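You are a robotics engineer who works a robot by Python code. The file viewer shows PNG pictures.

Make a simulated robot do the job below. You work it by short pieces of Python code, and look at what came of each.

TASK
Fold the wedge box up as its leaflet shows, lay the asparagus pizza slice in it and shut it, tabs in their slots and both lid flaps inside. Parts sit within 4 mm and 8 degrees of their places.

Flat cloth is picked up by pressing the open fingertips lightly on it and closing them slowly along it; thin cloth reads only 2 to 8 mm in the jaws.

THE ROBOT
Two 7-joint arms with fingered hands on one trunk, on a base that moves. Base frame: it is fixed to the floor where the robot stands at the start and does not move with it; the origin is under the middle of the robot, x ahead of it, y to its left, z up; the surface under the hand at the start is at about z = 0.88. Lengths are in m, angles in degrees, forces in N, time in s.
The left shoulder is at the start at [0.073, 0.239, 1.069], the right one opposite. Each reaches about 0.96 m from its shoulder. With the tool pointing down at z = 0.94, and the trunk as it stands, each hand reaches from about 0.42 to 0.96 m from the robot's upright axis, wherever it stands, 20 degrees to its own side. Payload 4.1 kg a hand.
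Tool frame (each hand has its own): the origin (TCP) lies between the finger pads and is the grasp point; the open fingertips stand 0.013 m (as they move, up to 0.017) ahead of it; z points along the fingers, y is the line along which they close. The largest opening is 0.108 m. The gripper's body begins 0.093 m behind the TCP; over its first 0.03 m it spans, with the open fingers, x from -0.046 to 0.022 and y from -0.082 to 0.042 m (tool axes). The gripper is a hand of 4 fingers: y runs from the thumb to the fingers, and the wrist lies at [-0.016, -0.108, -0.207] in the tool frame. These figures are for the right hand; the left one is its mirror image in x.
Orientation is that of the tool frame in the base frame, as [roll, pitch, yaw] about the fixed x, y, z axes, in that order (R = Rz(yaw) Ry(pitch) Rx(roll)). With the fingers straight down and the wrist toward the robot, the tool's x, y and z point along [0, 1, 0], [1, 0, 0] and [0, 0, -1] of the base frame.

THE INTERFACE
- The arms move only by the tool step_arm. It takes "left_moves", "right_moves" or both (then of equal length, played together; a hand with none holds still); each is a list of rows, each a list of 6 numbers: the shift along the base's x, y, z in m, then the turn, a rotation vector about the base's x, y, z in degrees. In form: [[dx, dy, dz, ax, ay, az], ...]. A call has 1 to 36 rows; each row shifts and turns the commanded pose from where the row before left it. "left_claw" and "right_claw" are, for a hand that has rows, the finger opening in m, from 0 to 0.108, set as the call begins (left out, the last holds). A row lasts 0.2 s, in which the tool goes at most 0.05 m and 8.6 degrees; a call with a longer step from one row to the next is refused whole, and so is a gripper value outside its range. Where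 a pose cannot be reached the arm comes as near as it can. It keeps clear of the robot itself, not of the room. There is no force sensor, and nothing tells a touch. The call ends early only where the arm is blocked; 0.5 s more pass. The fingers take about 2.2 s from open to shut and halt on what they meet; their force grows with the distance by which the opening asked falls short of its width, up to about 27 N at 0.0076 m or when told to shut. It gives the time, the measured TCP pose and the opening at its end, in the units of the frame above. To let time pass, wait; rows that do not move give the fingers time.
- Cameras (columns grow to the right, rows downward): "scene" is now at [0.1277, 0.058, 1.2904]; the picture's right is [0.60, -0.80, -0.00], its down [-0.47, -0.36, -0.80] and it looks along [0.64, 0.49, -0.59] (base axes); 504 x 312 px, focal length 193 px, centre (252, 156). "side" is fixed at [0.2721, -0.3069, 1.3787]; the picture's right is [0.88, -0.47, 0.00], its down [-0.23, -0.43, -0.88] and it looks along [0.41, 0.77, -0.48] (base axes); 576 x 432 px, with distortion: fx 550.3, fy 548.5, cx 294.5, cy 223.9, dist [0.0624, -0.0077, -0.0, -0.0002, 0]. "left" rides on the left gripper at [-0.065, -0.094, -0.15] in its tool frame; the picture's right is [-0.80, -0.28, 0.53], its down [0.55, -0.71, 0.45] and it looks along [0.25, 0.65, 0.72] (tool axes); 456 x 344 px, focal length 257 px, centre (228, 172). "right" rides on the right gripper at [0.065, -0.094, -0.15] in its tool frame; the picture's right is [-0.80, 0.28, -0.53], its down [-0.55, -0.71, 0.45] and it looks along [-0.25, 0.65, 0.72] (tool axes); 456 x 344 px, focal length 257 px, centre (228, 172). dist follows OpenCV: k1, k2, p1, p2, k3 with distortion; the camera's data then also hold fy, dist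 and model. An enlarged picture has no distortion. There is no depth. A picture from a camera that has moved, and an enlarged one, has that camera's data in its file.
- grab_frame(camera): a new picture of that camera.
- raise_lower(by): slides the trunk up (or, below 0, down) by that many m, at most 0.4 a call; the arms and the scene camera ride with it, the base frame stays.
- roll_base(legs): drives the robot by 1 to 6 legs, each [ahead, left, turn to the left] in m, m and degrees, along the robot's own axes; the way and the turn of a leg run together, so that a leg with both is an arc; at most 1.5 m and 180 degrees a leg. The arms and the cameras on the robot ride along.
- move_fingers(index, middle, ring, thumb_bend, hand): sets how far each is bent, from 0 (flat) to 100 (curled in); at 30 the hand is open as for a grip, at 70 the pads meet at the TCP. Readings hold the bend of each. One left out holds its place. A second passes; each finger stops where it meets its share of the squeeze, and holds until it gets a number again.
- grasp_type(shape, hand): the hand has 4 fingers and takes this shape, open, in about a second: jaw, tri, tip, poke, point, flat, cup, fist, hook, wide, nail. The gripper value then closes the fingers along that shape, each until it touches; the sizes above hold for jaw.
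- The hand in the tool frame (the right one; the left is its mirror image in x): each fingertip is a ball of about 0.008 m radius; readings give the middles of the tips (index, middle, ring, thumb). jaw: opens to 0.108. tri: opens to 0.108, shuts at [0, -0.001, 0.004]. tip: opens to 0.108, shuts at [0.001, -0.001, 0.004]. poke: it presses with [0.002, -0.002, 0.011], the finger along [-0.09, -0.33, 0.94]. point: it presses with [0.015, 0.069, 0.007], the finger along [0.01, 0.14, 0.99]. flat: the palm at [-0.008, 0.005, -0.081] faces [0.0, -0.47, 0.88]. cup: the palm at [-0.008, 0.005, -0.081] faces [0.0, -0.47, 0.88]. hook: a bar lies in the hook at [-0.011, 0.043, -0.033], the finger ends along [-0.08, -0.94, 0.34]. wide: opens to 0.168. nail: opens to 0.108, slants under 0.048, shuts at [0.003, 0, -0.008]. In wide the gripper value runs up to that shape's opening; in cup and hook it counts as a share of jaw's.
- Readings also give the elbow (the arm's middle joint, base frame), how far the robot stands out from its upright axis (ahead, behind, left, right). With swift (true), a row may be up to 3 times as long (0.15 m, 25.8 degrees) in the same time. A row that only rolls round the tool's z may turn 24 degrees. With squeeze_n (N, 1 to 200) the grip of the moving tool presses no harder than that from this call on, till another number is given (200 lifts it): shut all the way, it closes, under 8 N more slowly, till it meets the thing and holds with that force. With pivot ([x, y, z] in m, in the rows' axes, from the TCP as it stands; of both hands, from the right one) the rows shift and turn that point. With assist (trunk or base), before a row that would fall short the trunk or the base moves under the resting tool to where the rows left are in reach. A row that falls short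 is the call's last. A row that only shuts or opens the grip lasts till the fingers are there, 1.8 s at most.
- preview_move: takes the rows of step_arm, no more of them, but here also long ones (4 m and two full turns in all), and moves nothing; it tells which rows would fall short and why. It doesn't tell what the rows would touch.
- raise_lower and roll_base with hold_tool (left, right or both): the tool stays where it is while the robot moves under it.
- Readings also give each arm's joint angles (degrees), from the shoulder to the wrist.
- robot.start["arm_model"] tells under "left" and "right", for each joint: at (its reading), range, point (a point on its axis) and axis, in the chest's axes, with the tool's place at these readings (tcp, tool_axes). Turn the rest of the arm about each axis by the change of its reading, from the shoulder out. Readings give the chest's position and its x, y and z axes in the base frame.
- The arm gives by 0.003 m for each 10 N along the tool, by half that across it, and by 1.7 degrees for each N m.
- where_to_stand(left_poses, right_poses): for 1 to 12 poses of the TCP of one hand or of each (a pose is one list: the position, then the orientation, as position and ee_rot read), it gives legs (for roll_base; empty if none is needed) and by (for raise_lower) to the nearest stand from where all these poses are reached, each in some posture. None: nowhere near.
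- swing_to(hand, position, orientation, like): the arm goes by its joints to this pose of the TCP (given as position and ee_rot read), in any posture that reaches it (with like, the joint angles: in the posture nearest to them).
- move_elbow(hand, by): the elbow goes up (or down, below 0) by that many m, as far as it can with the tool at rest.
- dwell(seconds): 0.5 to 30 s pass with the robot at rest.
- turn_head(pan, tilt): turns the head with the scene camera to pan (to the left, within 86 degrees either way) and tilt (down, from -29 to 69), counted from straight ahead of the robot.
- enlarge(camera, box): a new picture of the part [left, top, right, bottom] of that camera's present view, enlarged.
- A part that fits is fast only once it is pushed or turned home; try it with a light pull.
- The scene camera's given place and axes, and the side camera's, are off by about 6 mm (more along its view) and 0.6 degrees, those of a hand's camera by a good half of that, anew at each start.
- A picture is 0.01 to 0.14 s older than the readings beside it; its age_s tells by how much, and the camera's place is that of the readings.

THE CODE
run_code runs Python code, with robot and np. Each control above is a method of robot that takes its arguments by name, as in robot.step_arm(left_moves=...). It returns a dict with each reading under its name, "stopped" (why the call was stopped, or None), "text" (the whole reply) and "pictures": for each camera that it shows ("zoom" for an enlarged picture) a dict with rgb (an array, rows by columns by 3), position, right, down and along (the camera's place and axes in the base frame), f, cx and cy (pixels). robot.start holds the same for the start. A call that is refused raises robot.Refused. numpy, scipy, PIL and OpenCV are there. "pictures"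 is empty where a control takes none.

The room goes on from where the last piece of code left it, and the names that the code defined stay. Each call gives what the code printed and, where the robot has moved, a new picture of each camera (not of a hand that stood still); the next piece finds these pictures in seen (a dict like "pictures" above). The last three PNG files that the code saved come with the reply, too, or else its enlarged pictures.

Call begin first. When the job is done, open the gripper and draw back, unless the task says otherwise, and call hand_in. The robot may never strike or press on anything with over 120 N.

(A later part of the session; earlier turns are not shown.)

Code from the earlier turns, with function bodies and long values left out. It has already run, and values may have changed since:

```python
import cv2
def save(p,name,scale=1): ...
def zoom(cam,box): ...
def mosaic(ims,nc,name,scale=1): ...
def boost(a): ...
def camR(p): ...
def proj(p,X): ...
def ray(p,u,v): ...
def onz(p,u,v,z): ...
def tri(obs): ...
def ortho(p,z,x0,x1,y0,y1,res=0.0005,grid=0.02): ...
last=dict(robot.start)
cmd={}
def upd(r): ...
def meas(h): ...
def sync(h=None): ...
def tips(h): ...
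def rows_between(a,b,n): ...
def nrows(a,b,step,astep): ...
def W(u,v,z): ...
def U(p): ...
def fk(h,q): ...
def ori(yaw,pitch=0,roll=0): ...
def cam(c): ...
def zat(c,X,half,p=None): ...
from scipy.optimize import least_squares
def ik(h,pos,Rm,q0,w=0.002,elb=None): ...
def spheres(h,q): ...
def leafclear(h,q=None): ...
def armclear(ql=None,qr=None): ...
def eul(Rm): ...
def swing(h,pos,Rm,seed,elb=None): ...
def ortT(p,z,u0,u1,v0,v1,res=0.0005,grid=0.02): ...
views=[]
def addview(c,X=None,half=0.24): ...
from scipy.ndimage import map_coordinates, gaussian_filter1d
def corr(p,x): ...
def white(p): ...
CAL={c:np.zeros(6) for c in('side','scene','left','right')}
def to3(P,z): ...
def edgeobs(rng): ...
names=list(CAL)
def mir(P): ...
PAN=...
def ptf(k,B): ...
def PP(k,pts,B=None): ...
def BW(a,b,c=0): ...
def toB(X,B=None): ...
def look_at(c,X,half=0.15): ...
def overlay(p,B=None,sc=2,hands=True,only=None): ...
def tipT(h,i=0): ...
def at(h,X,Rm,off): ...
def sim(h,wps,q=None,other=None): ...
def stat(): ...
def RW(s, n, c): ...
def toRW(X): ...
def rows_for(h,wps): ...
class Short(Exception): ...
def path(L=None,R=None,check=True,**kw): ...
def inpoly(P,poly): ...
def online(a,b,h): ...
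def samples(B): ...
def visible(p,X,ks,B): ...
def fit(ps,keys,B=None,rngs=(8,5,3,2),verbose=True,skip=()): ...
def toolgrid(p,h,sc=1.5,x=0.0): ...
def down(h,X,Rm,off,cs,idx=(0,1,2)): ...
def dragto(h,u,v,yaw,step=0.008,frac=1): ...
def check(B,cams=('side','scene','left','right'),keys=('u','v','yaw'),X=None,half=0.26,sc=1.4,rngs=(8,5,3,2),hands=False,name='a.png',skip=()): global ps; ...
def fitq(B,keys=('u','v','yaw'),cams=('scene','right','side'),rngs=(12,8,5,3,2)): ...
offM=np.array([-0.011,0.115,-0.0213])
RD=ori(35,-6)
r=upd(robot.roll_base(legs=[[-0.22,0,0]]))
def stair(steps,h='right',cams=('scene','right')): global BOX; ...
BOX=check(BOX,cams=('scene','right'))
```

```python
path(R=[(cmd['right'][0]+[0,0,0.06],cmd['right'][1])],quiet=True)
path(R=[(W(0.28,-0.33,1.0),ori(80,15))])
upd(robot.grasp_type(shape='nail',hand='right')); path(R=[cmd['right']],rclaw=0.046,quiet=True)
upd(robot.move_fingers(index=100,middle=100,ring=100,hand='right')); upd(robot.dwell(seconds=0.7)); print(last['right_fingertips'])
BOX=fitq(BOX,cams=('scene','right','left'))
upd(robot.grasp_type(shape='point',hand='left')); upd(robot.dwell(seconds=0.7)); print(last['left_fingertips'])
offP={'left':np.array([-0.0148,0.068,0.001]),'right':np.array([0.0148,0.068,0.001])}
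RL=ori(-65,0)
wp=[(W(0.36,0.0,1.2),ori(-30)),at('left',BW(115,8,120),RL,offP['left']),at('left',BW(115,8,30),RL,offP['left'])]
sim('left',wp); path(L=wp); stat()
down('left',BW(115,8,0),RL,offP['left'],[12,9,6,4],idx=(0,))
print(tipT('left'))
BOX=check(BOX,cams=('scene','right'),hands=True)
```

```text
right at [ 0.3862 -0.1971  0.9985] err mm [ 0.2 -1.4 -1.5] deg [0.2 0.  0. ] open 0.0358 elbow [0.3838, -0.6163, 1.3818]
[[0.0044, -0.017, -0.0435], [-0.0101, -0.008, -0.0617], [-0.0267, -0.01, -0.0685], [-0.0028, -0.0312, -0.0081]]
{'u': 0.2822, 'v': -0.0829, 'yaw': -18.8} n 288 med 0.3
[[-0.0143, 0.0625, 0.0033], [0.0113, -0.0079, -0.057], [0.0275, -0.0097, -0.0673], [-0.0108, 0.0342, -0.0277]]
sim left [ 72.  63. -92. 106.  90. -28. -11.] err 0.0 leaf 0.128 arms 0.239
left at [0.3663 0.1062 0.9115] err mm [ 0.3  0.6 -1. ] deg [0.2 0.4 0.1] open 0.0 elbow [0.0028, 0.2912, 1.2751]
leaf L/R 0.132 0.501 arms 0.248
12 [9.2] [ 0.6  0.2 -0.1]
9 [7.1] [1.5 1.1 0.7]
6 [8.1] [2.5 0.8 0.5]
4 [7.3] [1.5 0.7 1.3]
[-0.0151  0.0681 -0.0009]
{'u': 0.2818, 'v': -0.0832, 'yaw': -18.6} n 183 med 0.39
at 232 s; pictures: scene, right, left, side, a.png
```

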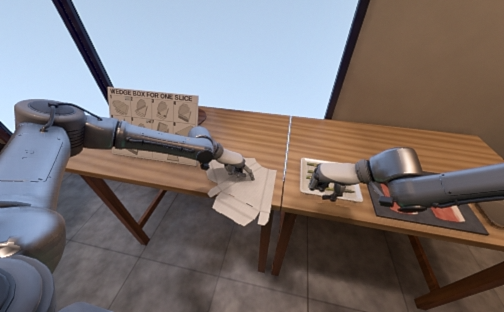

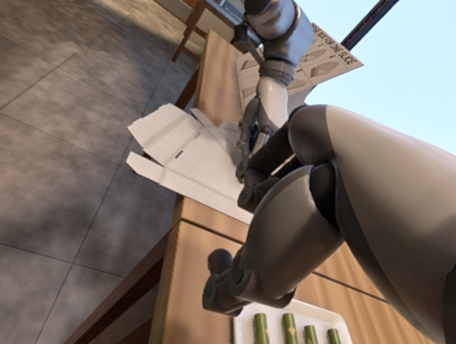

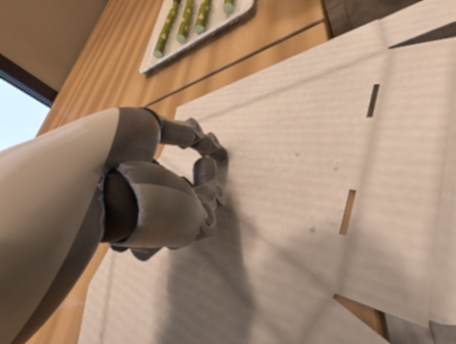

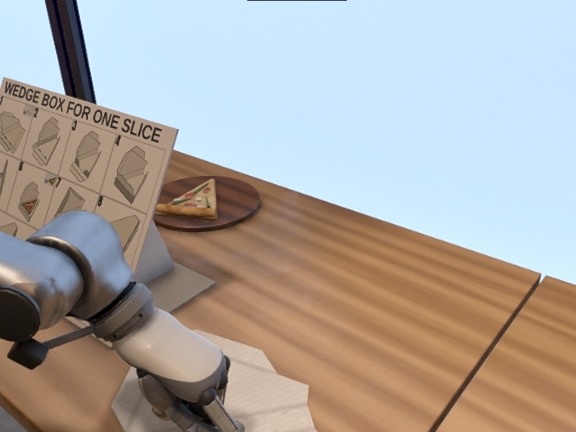

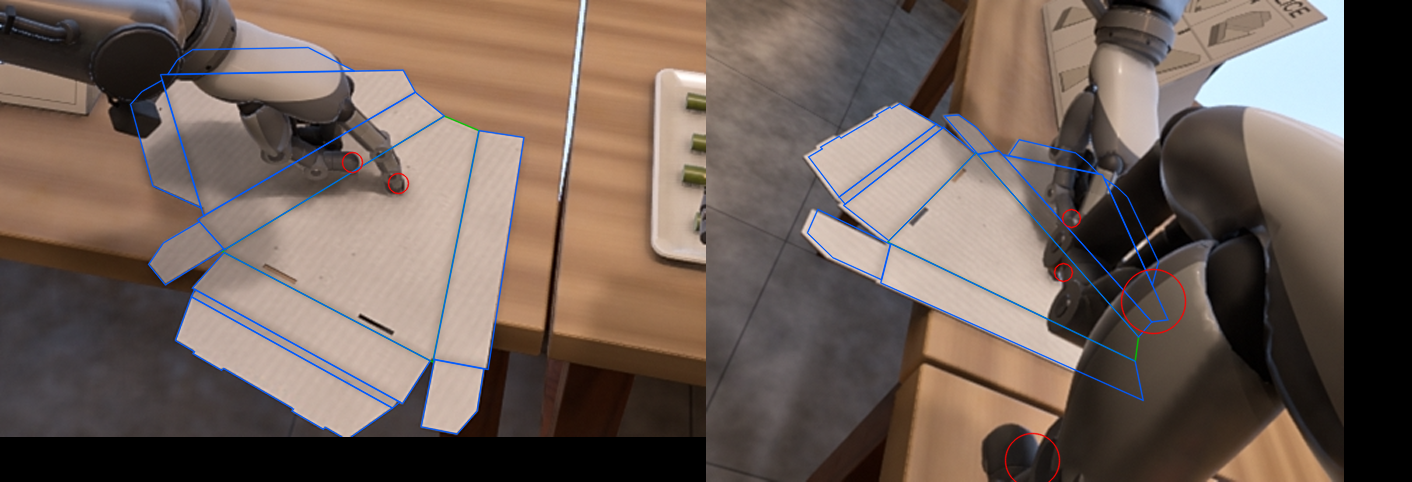

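```python
RR=ori(90,15); offT={'right':np.array([-0.002,-0.030,-0.0085]),'left':np.array([0.002,-0.030,-0.0085])}
def arc(th,rho=26,r=8.5):
    t=np.radians(th); return rho*np.cos(t)+r*np.sin(t), rho*np.sin(t)-r*np.cos(t)
A=lambda s,n,c,Rm=None: at('right',RW(s,n,c),RR if Rm is None else Rm,offT['right'])
wp=[A(11,60,40),A(11,60,-13)]; sim('right',wp+[A(11,26,-13),A(11,*arc(120))]); path(R=wp); stat()
path(R=[A(11,27,-13)],step=0.01); print(toRW(tips('right')[3]))
p1=look_at('scene',RW(30,10,0),0.13)
path(R=[A(11,*arc(t)) for t in (0,15,30,40,50)],step=0.004); print(toRW(tips('right')[3]),tipT('right',3))
B=check(dict(BOX,wr=50),cams=('scene','left','right'),keys=('u','v','yaw','wr'),X=RW(50,0,0),half=0.16,hands=True)
```

```text
sim right [  80.   35. -107.  107.   49.   -6.   27.] err 0.0 leaf 0.302 arms 0.074
right at [ 0.321  -0.0763  0.8676] err mm [ 0.7  0.2 -0.5] deg [-0.2  0.1 -0.1] open 0.0451 elbow [0.4114, -0.4983, 1.2374]
leaf L/R 0.121 0.352 arms 0.122
right at [ 0.308  -0.046   0.8666] err mm [ 0.8  0.2 -1.5] deg [-0.1  0.1 -0.1] open 0.0451 elbow [0.4097, -0.478, 1.2183]
[ 12.6  28.2 -15.1]
right at [ 0.3067 -0.0415  0.8942] err mm [ 1.   1.3 -1.3] deg [-0.   0.1  0.2] open 0.0458 elbow [0.4167, -0.4735, 1.2455]
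[13.4 24.7 12.5] [-0.0029 -0.0323 -0.0085]
{'u': 0.276, 'v': -0.0814, 'yaw': -20.4, 'wr': 50.6} n 103 med 0.47
at 238 s; pictures: scene, right, left, side, a.png
```

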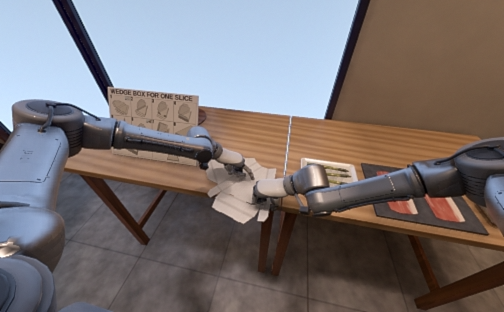

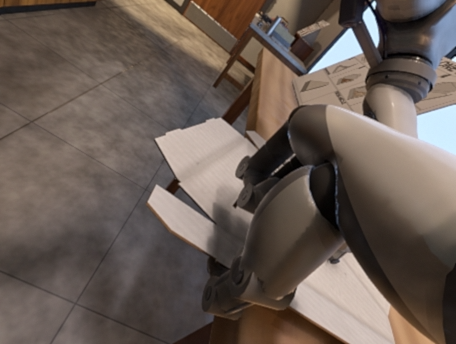

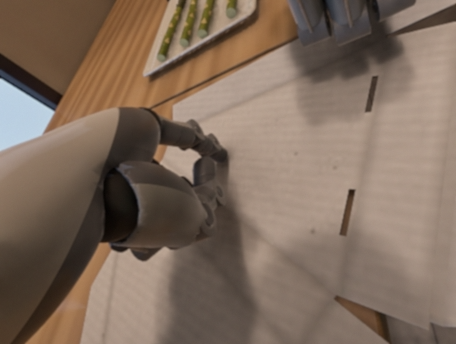

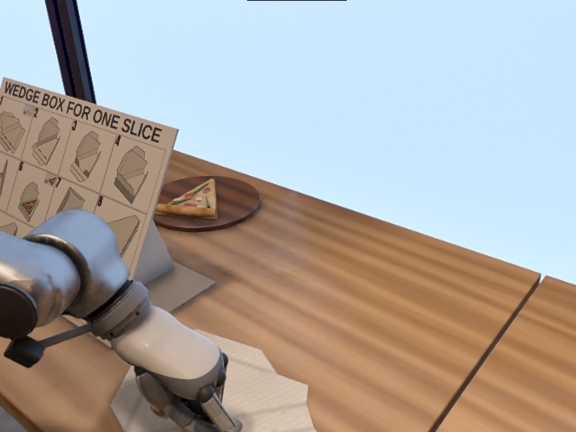

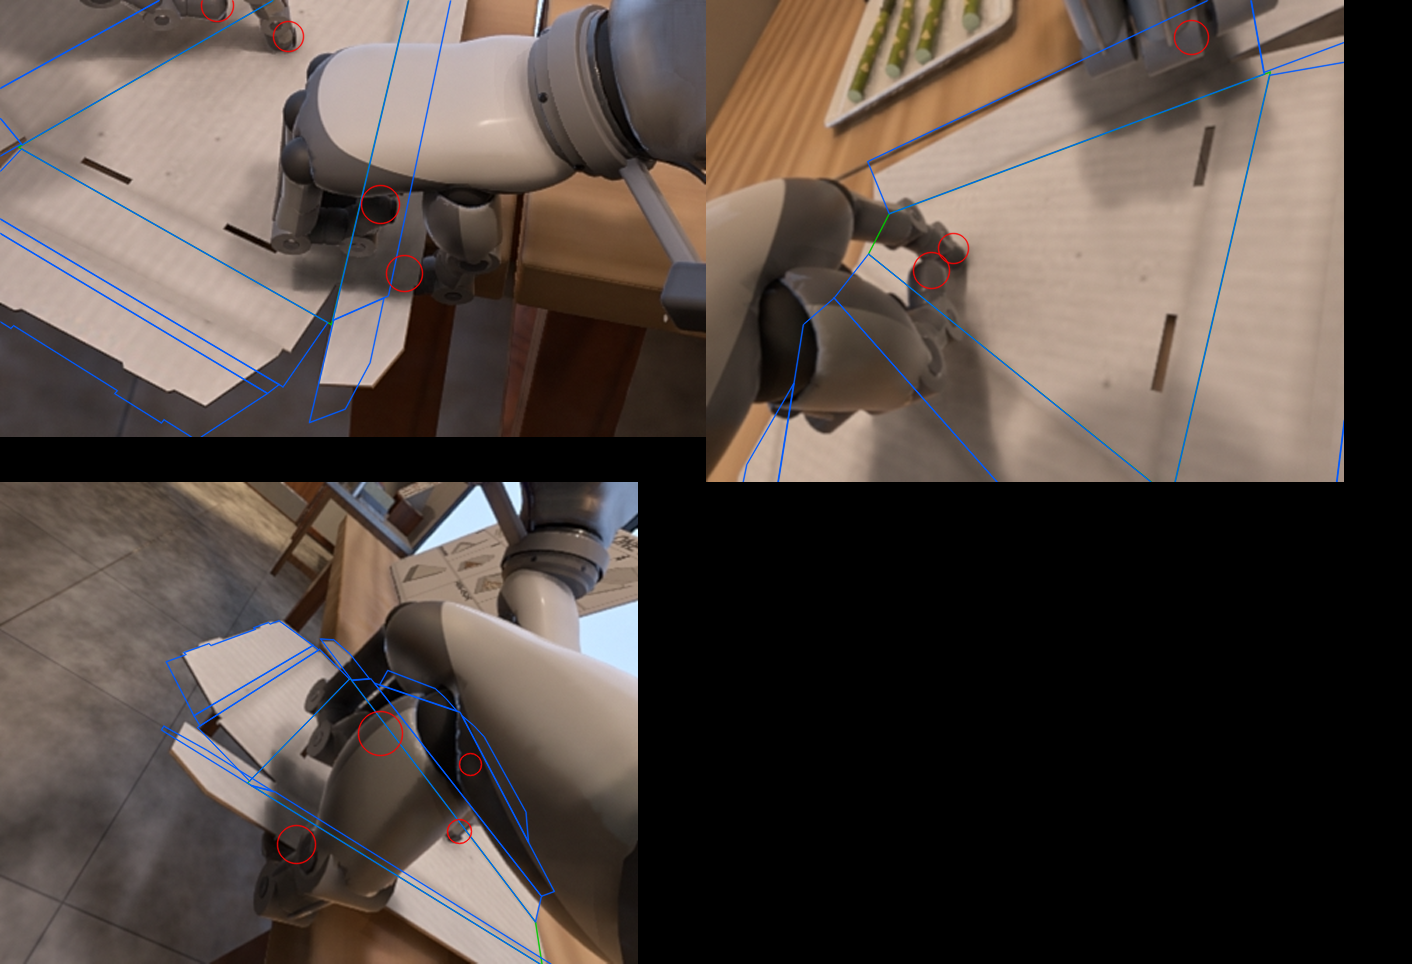

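```python
print(tipT('left'),toB(tips('left')[0]),(meas('left')[0]-cmd['left'][0])*1000)
B=check(dict(BOX,wr=15,rx=-4,ry=2,z=0.889),cams=('scene','left','right'),keys=('u','v','yaw','wr','rx','ry','z','wl'),X=BW(50,0,0),half=0.24,hands=True,rngs=(12,8,5,3,2))
```

```text
[-0.0147  0.0683 -0.0002] [116.0736   8.6202   9.7049] [0.4089 0.6563 3.5   ]
{'u': 0.2824, 'v': -0.0812, 'yaw': -18.9, 'wr': 13.2, 'rx': -4.7, 'ry': 1.7, 'z': 0.8878, 'wl': 5.6} n 179 med 0.19
at 238 s; pictures: a.png
```

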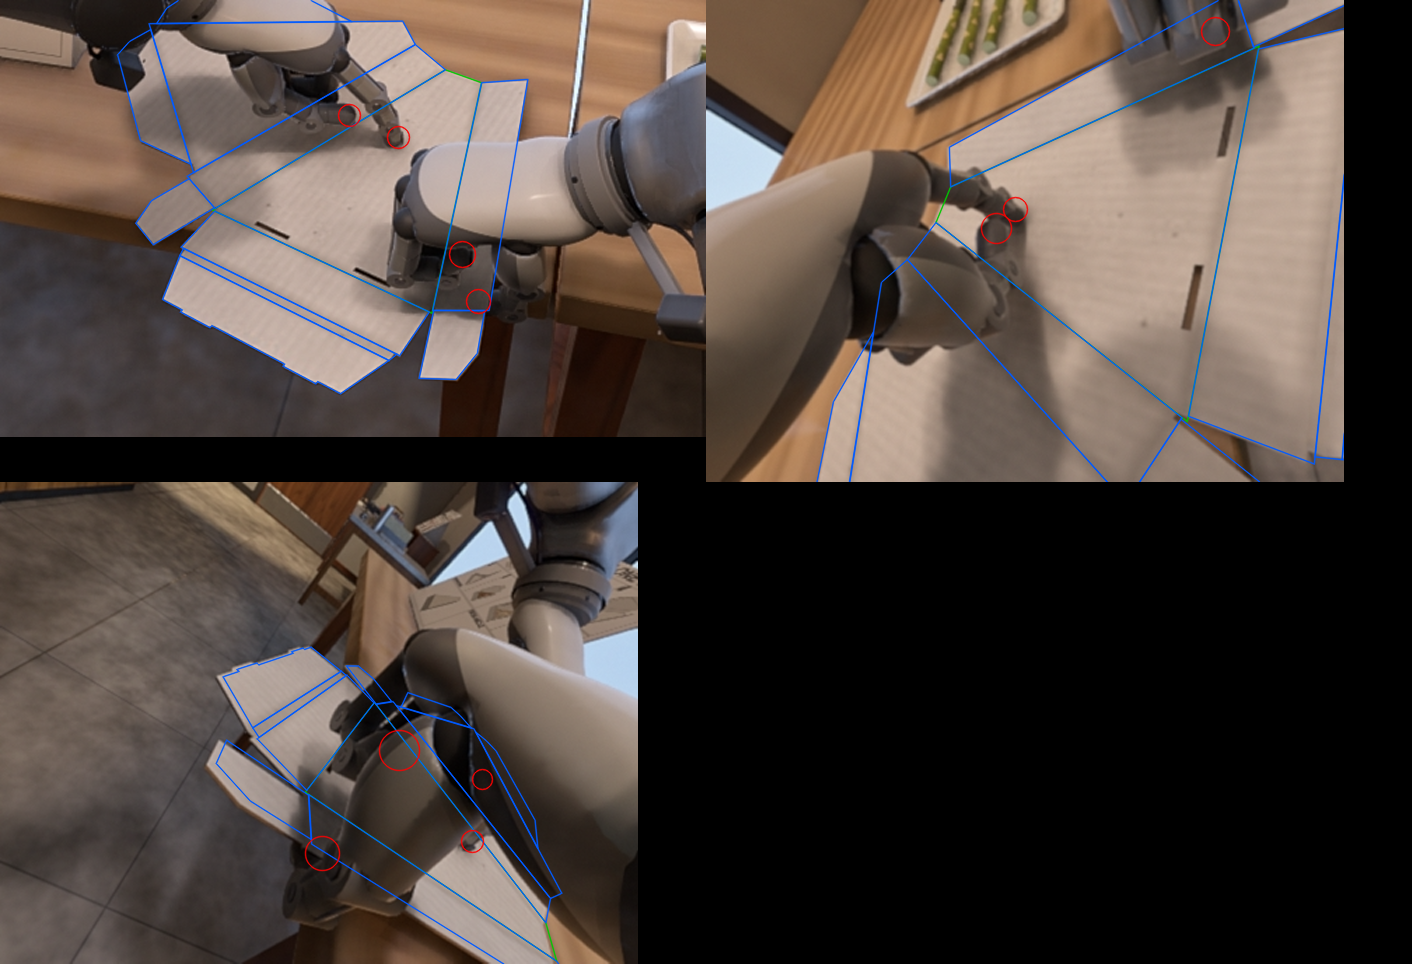

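```python
path(R=[A(11,27,-13),A(11,62,-13),A(11,70,50)],step=0.01)
path(L=[(cmd['left'][0]+[0,0,0.03],RL)],quiet=True)
upd(robot.dwell(seconds=0.5))
BOX=check(dict(BOX,wr=3),cams=('scene','left','right'),keys=('u','v','yaw','wr','wl'),X=BW(50,0,0),half=0.24,hands=True)
```

```text
right at [ 0.3265 -0.0848  0.9282] err mm [ 2.2  0.9 -2.9] deg [-0.2  0.   0.1] open 0.0451 elbow [0.4153, -0.5075, 1.2997]
{'u': 0.2814, 'v': -0.0815, 'yaw': -19.0, 'wr': 1.5, 'wl': 0.6} n 219 med 0.3
at 243 s; pictures: scene, right, left, side, a.png
```

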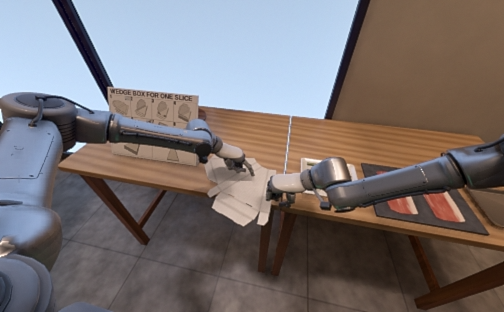

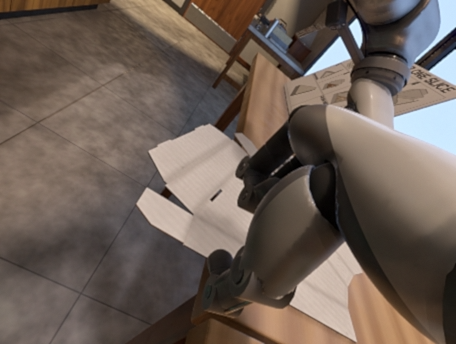

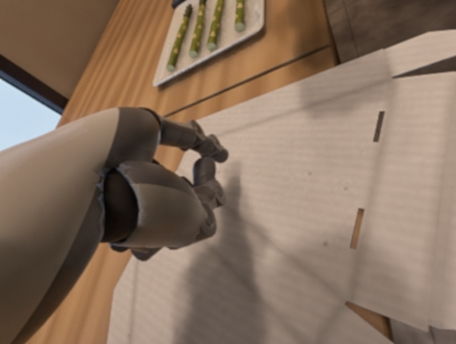

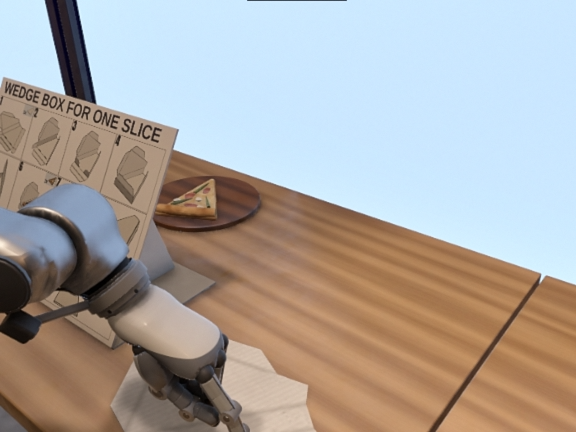

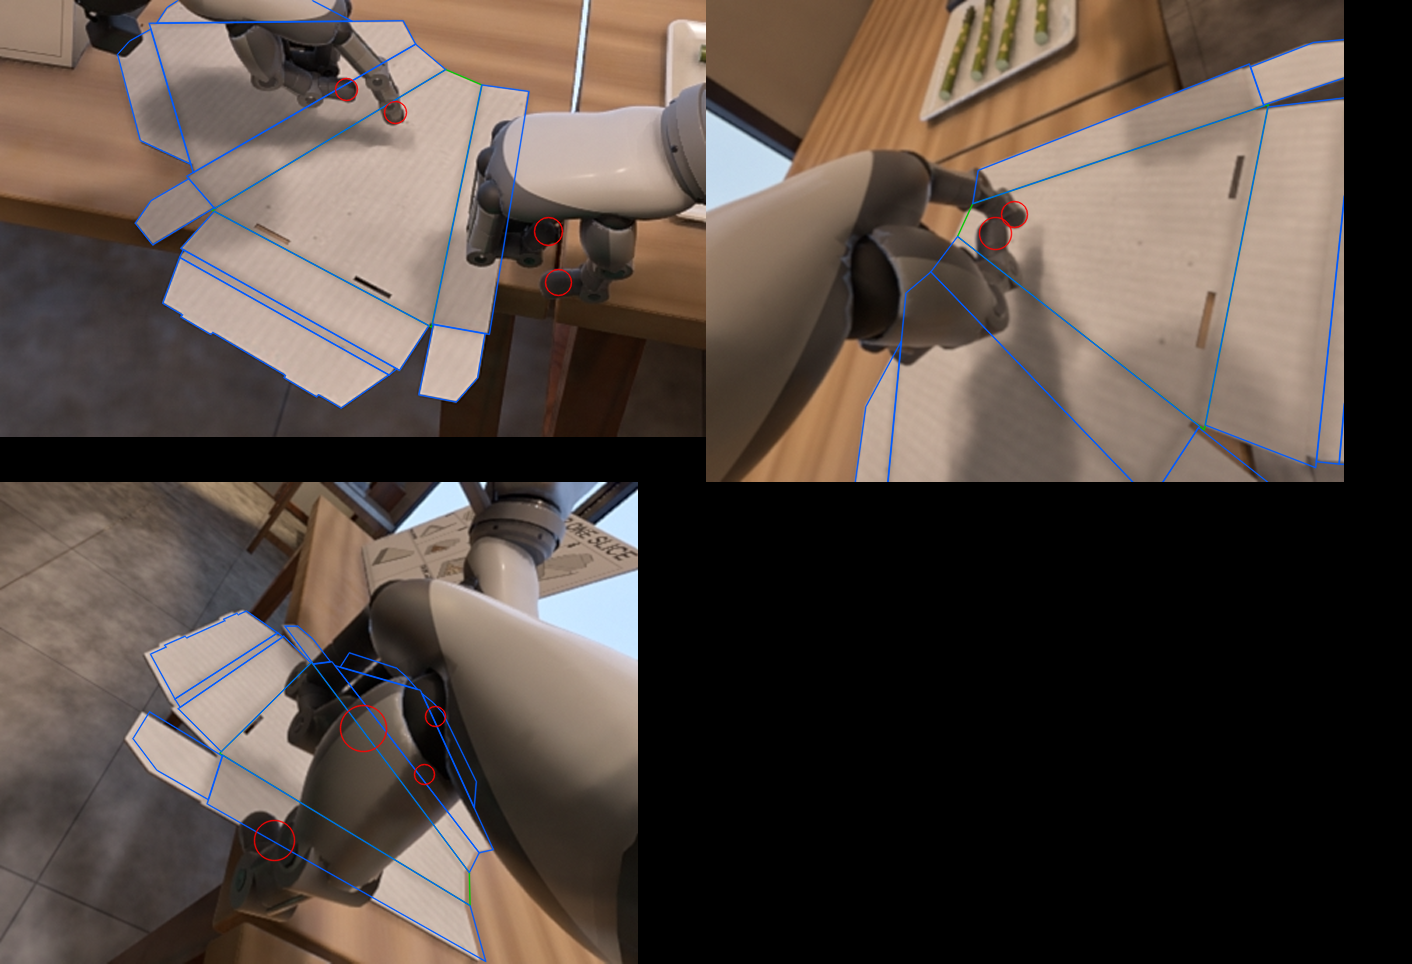

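```python
def raw(c,X,half):
    p=dict(zat(c,X,half)); p['cam']=c; return p
v2=[raw('left',BW(50,0),0.3),raw('right',BW(50,0),0.3)]
path(R=[(W(0.26,-0.40,1.1),ori(60,0))],quiet=True); v2.append(raw('right',BW(50,0),0.3))
for P,o in [((0.36,-0.06,0.98),ori(-65,0)),((0.36,-0.02,1.06),ori(-30,-15)),((0.30,-0.04,0.97),ori(0,0)),((0.33,0.0,1.0),ori(-80,-15))]:
    path(L=[(W(*P),o)],quiet=True); stat(); upd(robot.dwell(seconds=0.5)); v2.append(raw('left',BW(50,0),0.3))
path(L=[(W(0.3,0.12,1.2),ori(-40))],quiet=True)
for pan,tilt in [(12,42),(20,55),(0,45)]:
    upd(robot.turn_head(pan=pan,tilt=tilt)); v2.append(raw('scene',BW(70,30),0.3))
upd(robot.turn_head(pan=12,tilt=45))
for P,o in [((0.33,-0.17,0.98),ori(65,0)),((0.33,-0.20,1.06),ori(20,-15)),((0.30,-0.18,0.97),ori(0,0)),((0.36,-0.2,1.0),ori(90,-15))]:
    path(R=[(W(*P),o)],quiet=True); upd(robot.dwell(seconds=0.5)); v2.append(raw('right',BW(50,0),0.3))
v2.append(raw('side',BW(150,150),0.2))
def getobs(p,B,rng):
    lab=cv2.GaussianBlur(cv2.cvtColor(p['rgb'],cv2.COLOR_RGB2LAB).astype(np.float32),(0,0),0.8)
    sm=samples(B); ks=np.array([s[0] for s in sm]); P=np.array([s[1] for s in sm]); D=np.array([s[2] for s in sm])
    X=np.array([PP(k,a,B) for k,a in zip(ks,P)]); X2=np.array([PP(k,a,B) for k,a in zip(ks,P+D)])
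    uv=proj(p,X); t=proj(p,X2)-uv; t/=np.linalg.norm(t,axis=1)[:,None]+1e-9; n=np.c_[-t[:,1],t[:,0]]
    dep=(X-p['position'])@p['along']; ppm=p['f']/np.maximum(dep,0.01)/1000
    s=np.linspace(-rng,rng,41); Q=uv[:,None]+n[:,None]*(s[None,:,None]*ppm[:,None,None])
    H,Wd=lab.shape[:2]; ok=(dep>0.03)&(Q.min((1,2))>2)&(Q[...,0].max(1)<Wd-2)&(Q[...,1].max(1)<H-2)
    def prof(off): return np.stack([map_coordinates(lab[...,c],[(Q+n[:,None]*off)[...,1]-.5,(Q+n[:,None]*off)[...,0]-.5],order=1) for c in range(3)],-1)
    A1,A2=prof(1.2),prof(-1.2); G=np.linalg.norm((A1-A2)*[0.6,1.5,2.],axis=-1)
    j=(G*np.exp(-0.5*(s/rng)**2)).argmax(1); i=np.arange(len(j))
    ok&=(G[i,j]>6)&(j>0)&(j<40)&(np.maximum(A1[i,j,0],A2[i,j,0])>110)
    return P[ok],Q[i,j][ok],n[ok],ppm[ok]
B1=dict(BOX,u=0.595,v=-0.0613,yaw=0,wr=0,wl=0,z=0.8815); B2=dict(BOX,wr=0,wl=0,z=0.8815)
EP=[[B1,views],[B2,v2]]; C2={k:v.copy() for k,v in CAL.items()}
for rng in(7,4,2.5):
    OB=[(e,p,getobs(corr(p,C2[p['cam']]),EP[e][0],rng)) for e in(0,1) for p in EP[e][1]]
    def res(x,split=False):
        out=[]
        for e,p,(P,q,n,ppm) in OB:
            B=dict(B1,u=x[25+3*e],v=x[26+3*e],yaw=x[27+3*e]*1000,z=x[0]); j=names.index(p['cam'])
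            out.append(((proj(corr(p,x[1+6*j:7+6*j]),PP('floor',P,B))-q)*n).sum(1)/ppm)
        if split: return out
        pri=x[1:25].reshape(4,6)/np.array([[.004]*3+[.007]*3]*2+[[.002]*3+[.004]*3]*2)
        return np.concatenate(out+[pri.ravel()*0.7])
    x0=np.r_[EP[0][0]['z'],np.concatenate([C2[n] for n in names]),[[B['u'],B['v'],B['yaw']/1000] for B,_ in EP][0],[[B['u'],B['v'],B['yaw']/1000] for B,_ in EP][1]]
    s=least_squares(res,x0,loss='cauchy',f_scale=rng/4,x_scale=0.001,max_nfev=25); x=s.x
    for j,n in enumerate(names): C2[n]=x[1+6*j:7+6*j]
    for e in(0,1): EP[e][0].update(u=x[25+3*e],v=x[26+3*e],yaw=x[27+3*e]*1000,z=x[0])
print(x[0],C2,x[25:]); print([(p['cam'],len(r),np.median(abs(r)).round(2)) for (e,p,_),r in zip(OB,res(x,True))])
mosaic([overlay(corr(p,C2[p['cam']]),EP[1][0],sc=0.9,hands=False) for p in v2],4,'a.png',0.95)
```

```text
leaf L/R 0.182 0.572 arms 0.286
leaf L/R 0.195 0.57 arms 0.277
leaf L/R 0.217 0.572 arms 0.234
leaf L/R 0.188 0.572 arms 0.305
0.8835198612946084 {'side': array([ 0.0019, -0.0022, -0.0036,  0.0007,  0.0007, -0.0045]), 'scene': array([-0.0016, -0.0018, -0.0128,  0.0019,  0.0024,  0.0089]), 'left': array([ 0.0029, -0.0031,  0.0013, -0.0007,  0.0072, -0.0011]), 'right': array([ 0.001 , -0.002 , -0.0053,  0.0038, -0.0028, -0.0006])} [ 0.5951 -0.0635 -0.      0.2822 -0.0834 -0.0189]
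[('side', 132, np.float64(0.21)), ('scene', 132, np.float64(0.23)), ('left', 84, np.float64(0.26)), ('left', 105, np.float64(0.33)), ('left', 86, np.float64(0.64)), ('left', 82, np.float64(0.23)), ('right', 111, np.float64(0.47)), ('right', 68, np.float64(0.25)), ('right', 112, np.float64(0.39)), ('left', 54, np.float64(0.22)), ('right', 82, np.float64(0.61)), ('right', 119, np.float64(0.25)), ('left', 51, np.float64(1.05)), ('left', 93, np.float64(0.23)), ('left', 71, np.float64(0.61)), ('left', 90, np.float64(0.24)), ('scene', 132, np.float64(0.26)), ('scene', 132, np.float64(0.23)), ('scene', 132, np.float64(0.15)), ('right', 92, np.float64(0.35)), ('right', 119, np.float64(0.23)), ('right', 66, np.float64(0.22)), ('right', 87, np.float64(0.27)), ('side', 30, np.float64(0.43))]
at 272 s; pictures: scene, right, left, side, a.png
```

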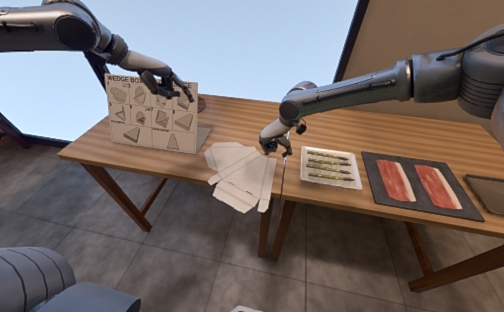

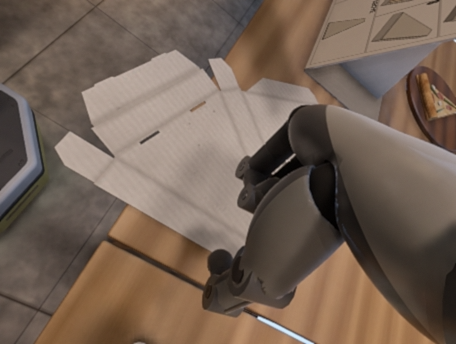

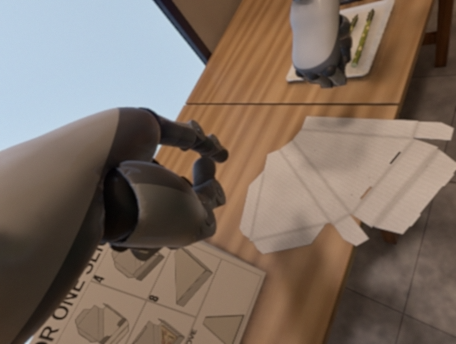

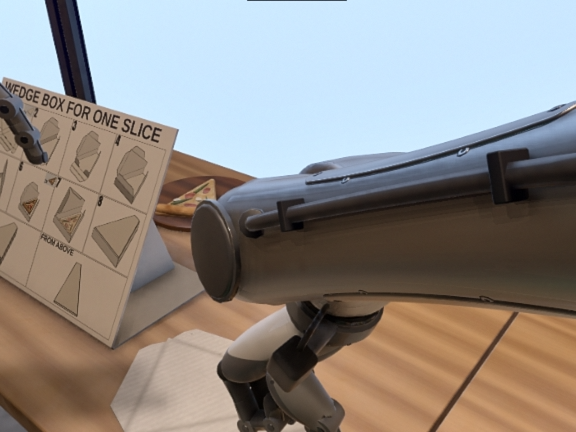

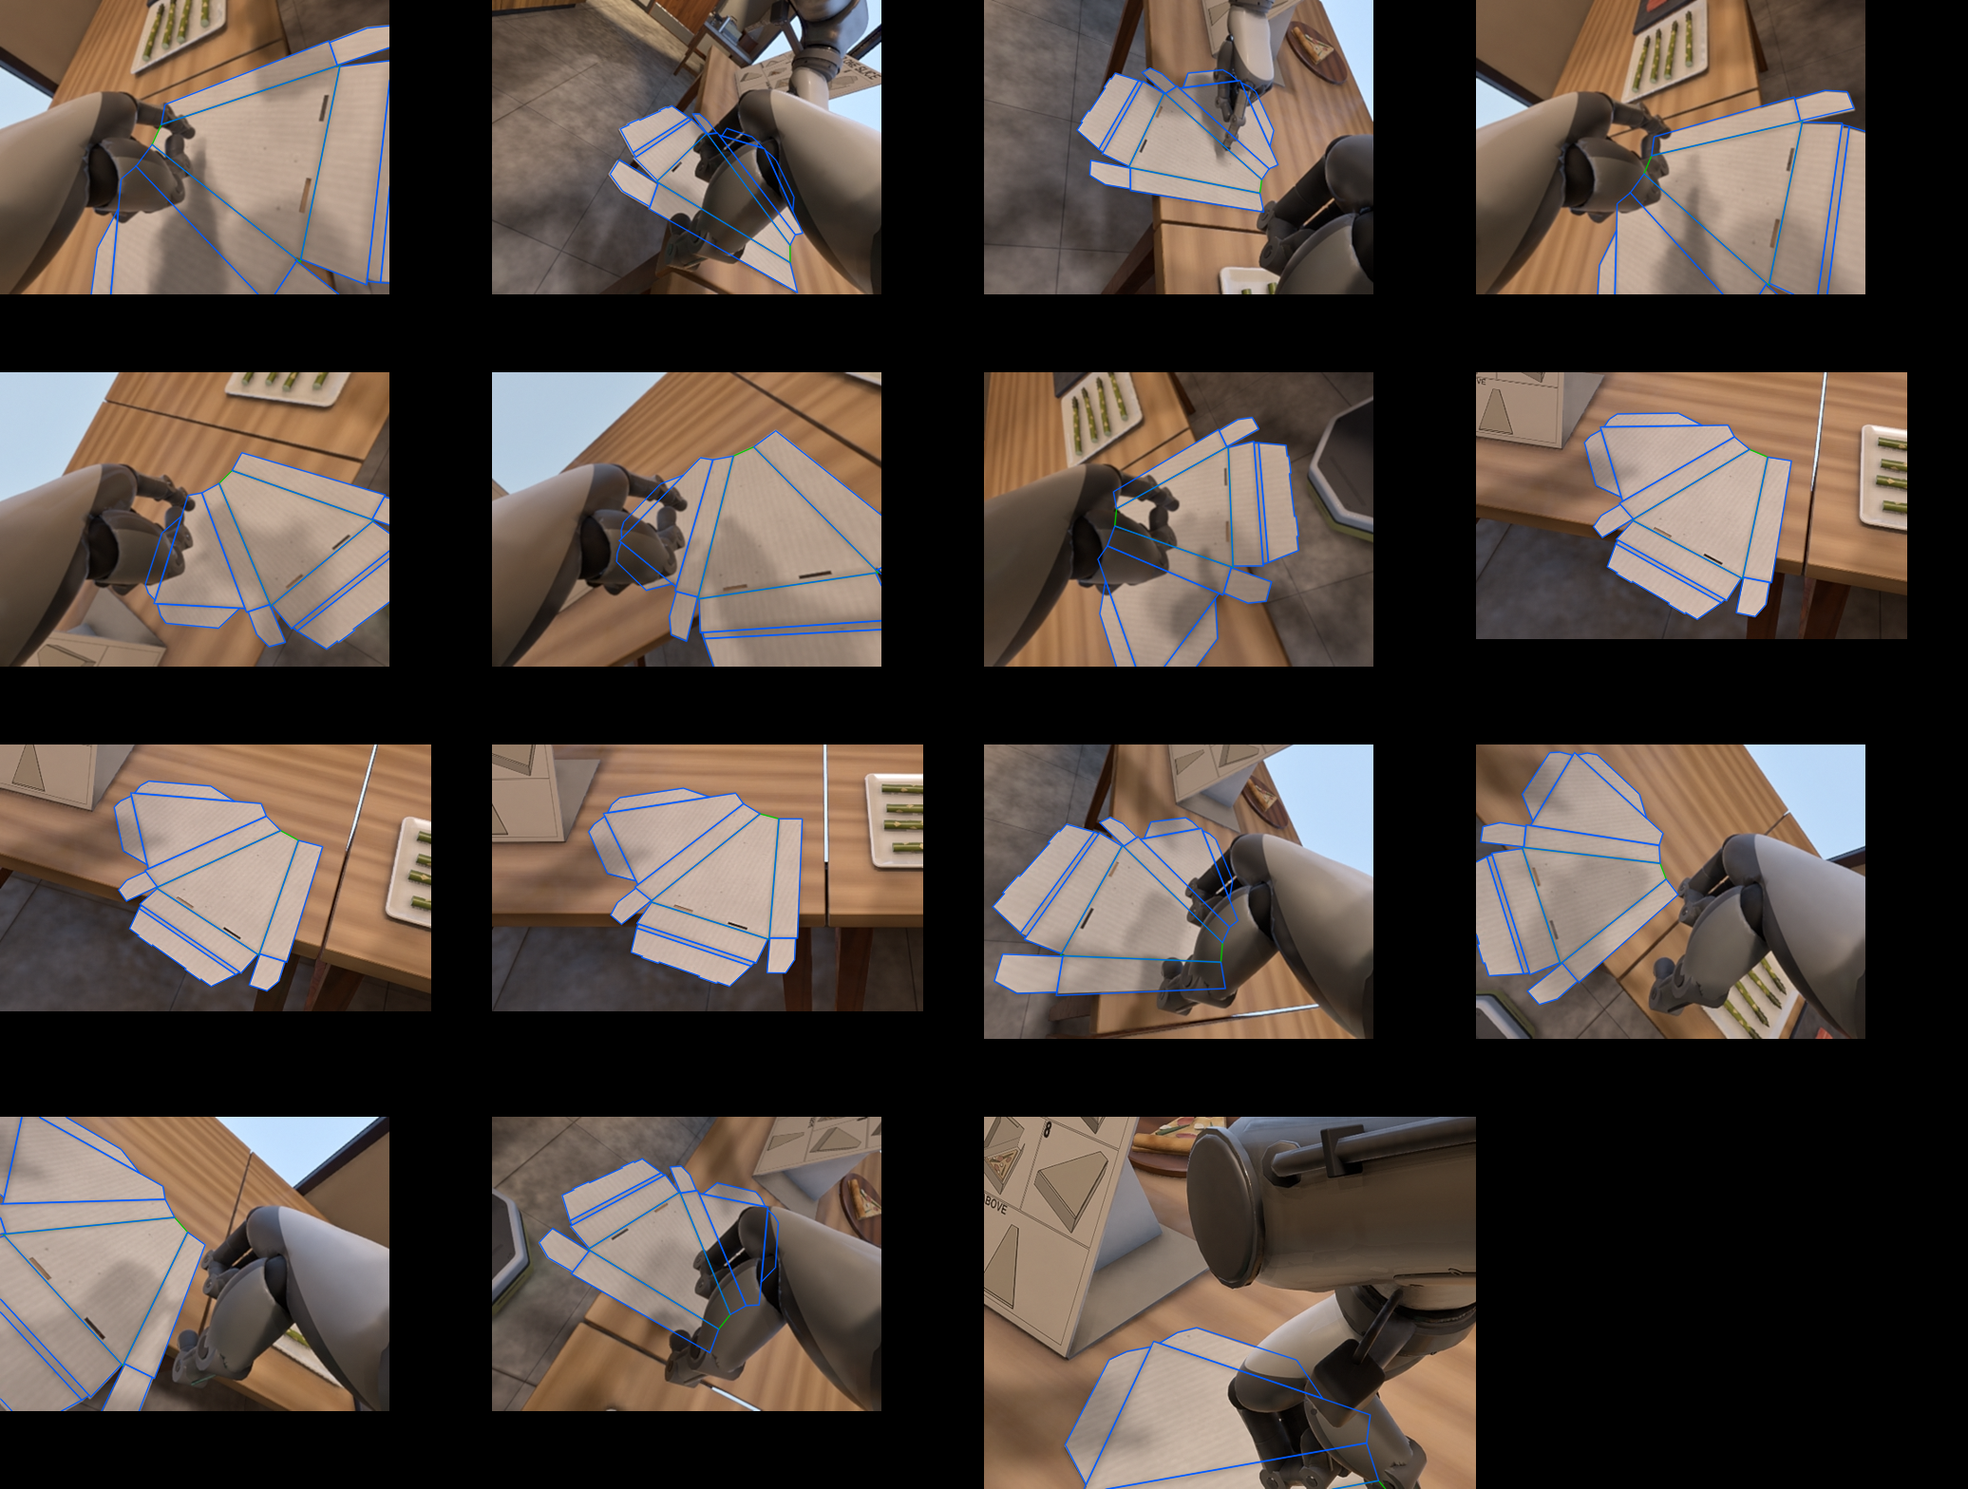

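```python
CAL=C2; BOX=dict(EP[1][0],z=0.883); BOX={k:float(v) for k,v in BOX.items()}
path(R=[(W(0.27,-0.30,1.0),ori(98,15))],quiet=True)
RL=ori(-92,-6); H=RW(102,-32,0)
wp=[at('left',H+[0,0,0.12],RL,offP['left']),at('left',H+[0,0,0.025],RL,offP['left'])]
path(L=wp); stat(); print(last['left_joint angles'])
down('left',H,RL,offP['left'],[10,6,2],idx=(0,)); print(tipT('left'))
RR=ori(98,15)
path(R=[A(11,60,40),A(11,60,-14)],quiet=True); path(R=[A(11,27,-14)],step=0.01); stat()
path(R=[A(11,*arc(t,r=10)) for t in (0,15,30,40,50)],step=0.004); print(toRW(tips('right')[3]),tipT('right',3),toRW(tips('left')[0]),tipT('left'))
KALL=('u','v','yaw','wr','rx','ry','z','wl')
B=check(dict(BOX,wr=40),cams=('scene','left','right'),keys=KALL,X=BW(50,-20,0),half=0.22,hands=True,rngs=(12,8,5,3,2))
```

```text
left at [0.3721 0.0835 0.9163] err mm [ 0.8 -0.5  0.2] deg [ 0.2  0.2 -0.1] open 0.0002 elbow [0.0622, 0.2563, 1.2976]
leaf L/R 0.14 0.471 arms 0.181
[80.8, 54.5, -95.1, 96.2, 116.4, -42.3, -50.4]
10 [11.1] [ 0.9 -0.5 -0.2]
6 [7.1] [ 0.3 -0.4 -0.2]
2 [5.4] [ 1.1 -1.   2. ]
[-0.0164  0.0658 -0.0001]
right at [ 0.3054 -0.0473  0.866 ] err mm [ 2.   1.3 -2.6] deg [-0.2 -0.1  0.2] open 0.0451 elbow [0.4121, -0.4585, 1.2349]
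leaf L/R 0.129 0.321 arms 0.066
right at [ 0.3038 -0.0456  0.8936] err mm [ 1.5  0.6 -2.4] deg [0.  0.  0.2] open 0.0468 elbow [0.4107, -0.4591, 1.2605]
[12.6 27.3  9.6] [-0.0015 -0.0332 -0.0079] [101.4 -30.8   8. ] [-0.0148  0.0679  0.0004]
{'u': 0.2828, 'v': -0.0837, 'yaw': -18.9, 'wr': 26.1, 'rx': -2.0, 'ry': 0.7, 'z': 0.8859, 'wl': 2.2} n 187 med 0.19
at 285 s; pictures: scene, right, left, side, a.png
```

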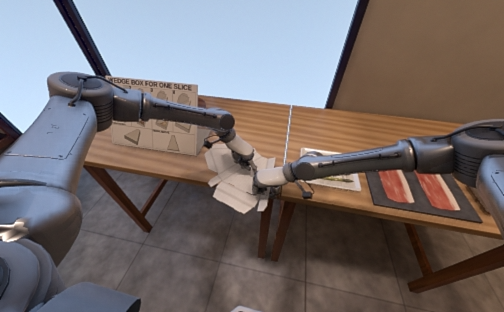

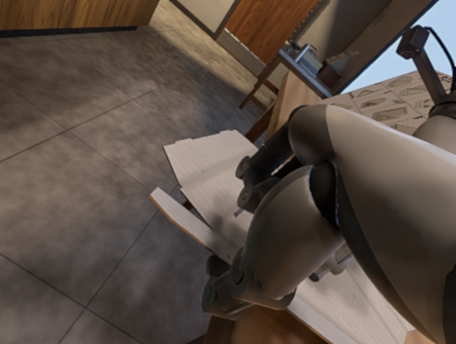

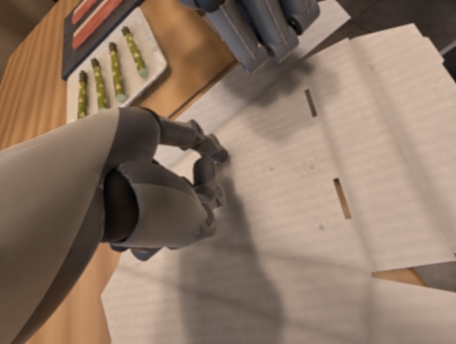

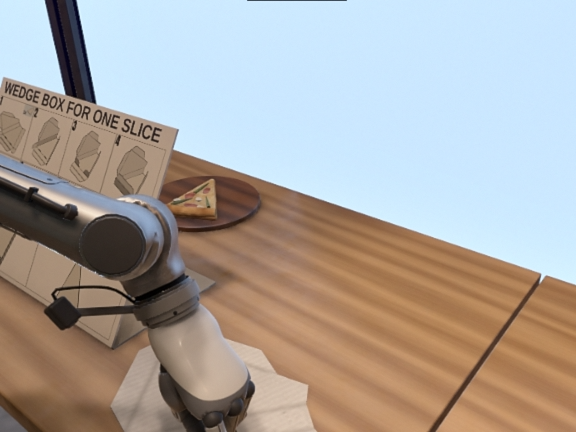

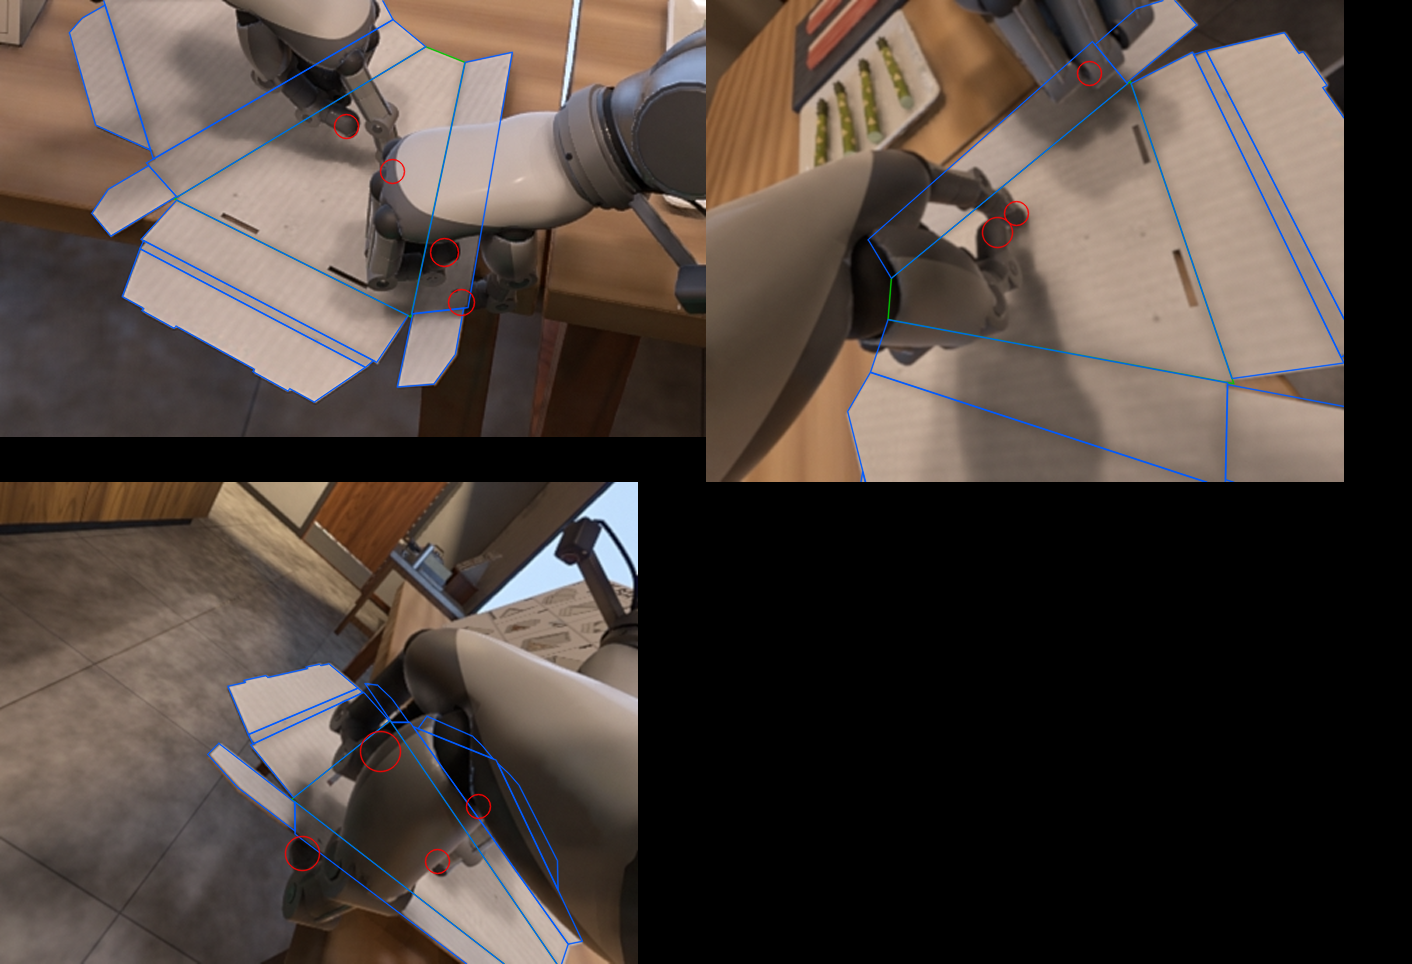

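```python
path(L=[(cmd['left'][0]-[0,0,0.002],RL)],quiet=True)
path(R=[A(11,*arc(t,r=9)) for t in (60,70)],step=0.004,quiet=True); print(toRW(tips('right')[3]),tipT('right',3),toRW(tips('left')[0]),tipT('left'))
B=fitq(dict(B,wr=55),keys=KALL,cams=('scene','left','right'))
path(R=[A(11,*arc(t,r=8)) for t in (80,90)],step=0.004,quiet=True); print(toRW(tips('right')[3]),tipT('right',3),toRW(tips('left')[0]),tipT('left')); stat()
B=check(dict(B,wr=B['wr']+22),cams=('scene','left','right'),keys=KALL,X=BW(50,-20,0),half=0.22,hands=True,rngs=(12,8,5,3,2))
```

```text
[13.4 19.3 16.7] [-0.0015 -0.0332 -0.0079] [102.2 -30.7   3.7] [-0.0148  0.0679  0.0004]
{'u': 0.2836, 'v': -0.0815, 'yaw': -19.5, 'wr': 56.2, 'rx': 0.6, 'ry': -0.1, 'z': 0.8819, 'wl': -0.4} n 214 med 0.22
[13.1  9.7 22.8] [-0.0015 -0.0332 -0.0079] [102.9 -33.6   4.6] [-0.0147  0.0658  0.001 ]
leaf L/R 0.127 0.315 arms 0.055
{'u': 0.283, 'v': -0.0798, 'yaw': -20.0, 'wr': 76.8, 'rx': 0.9, 'ry': 0.7, 'z': 0.8814, 'wl': 2.6} n 182 med 0.35
at 288 s; pictures: scene, right, left, side, a.png
```

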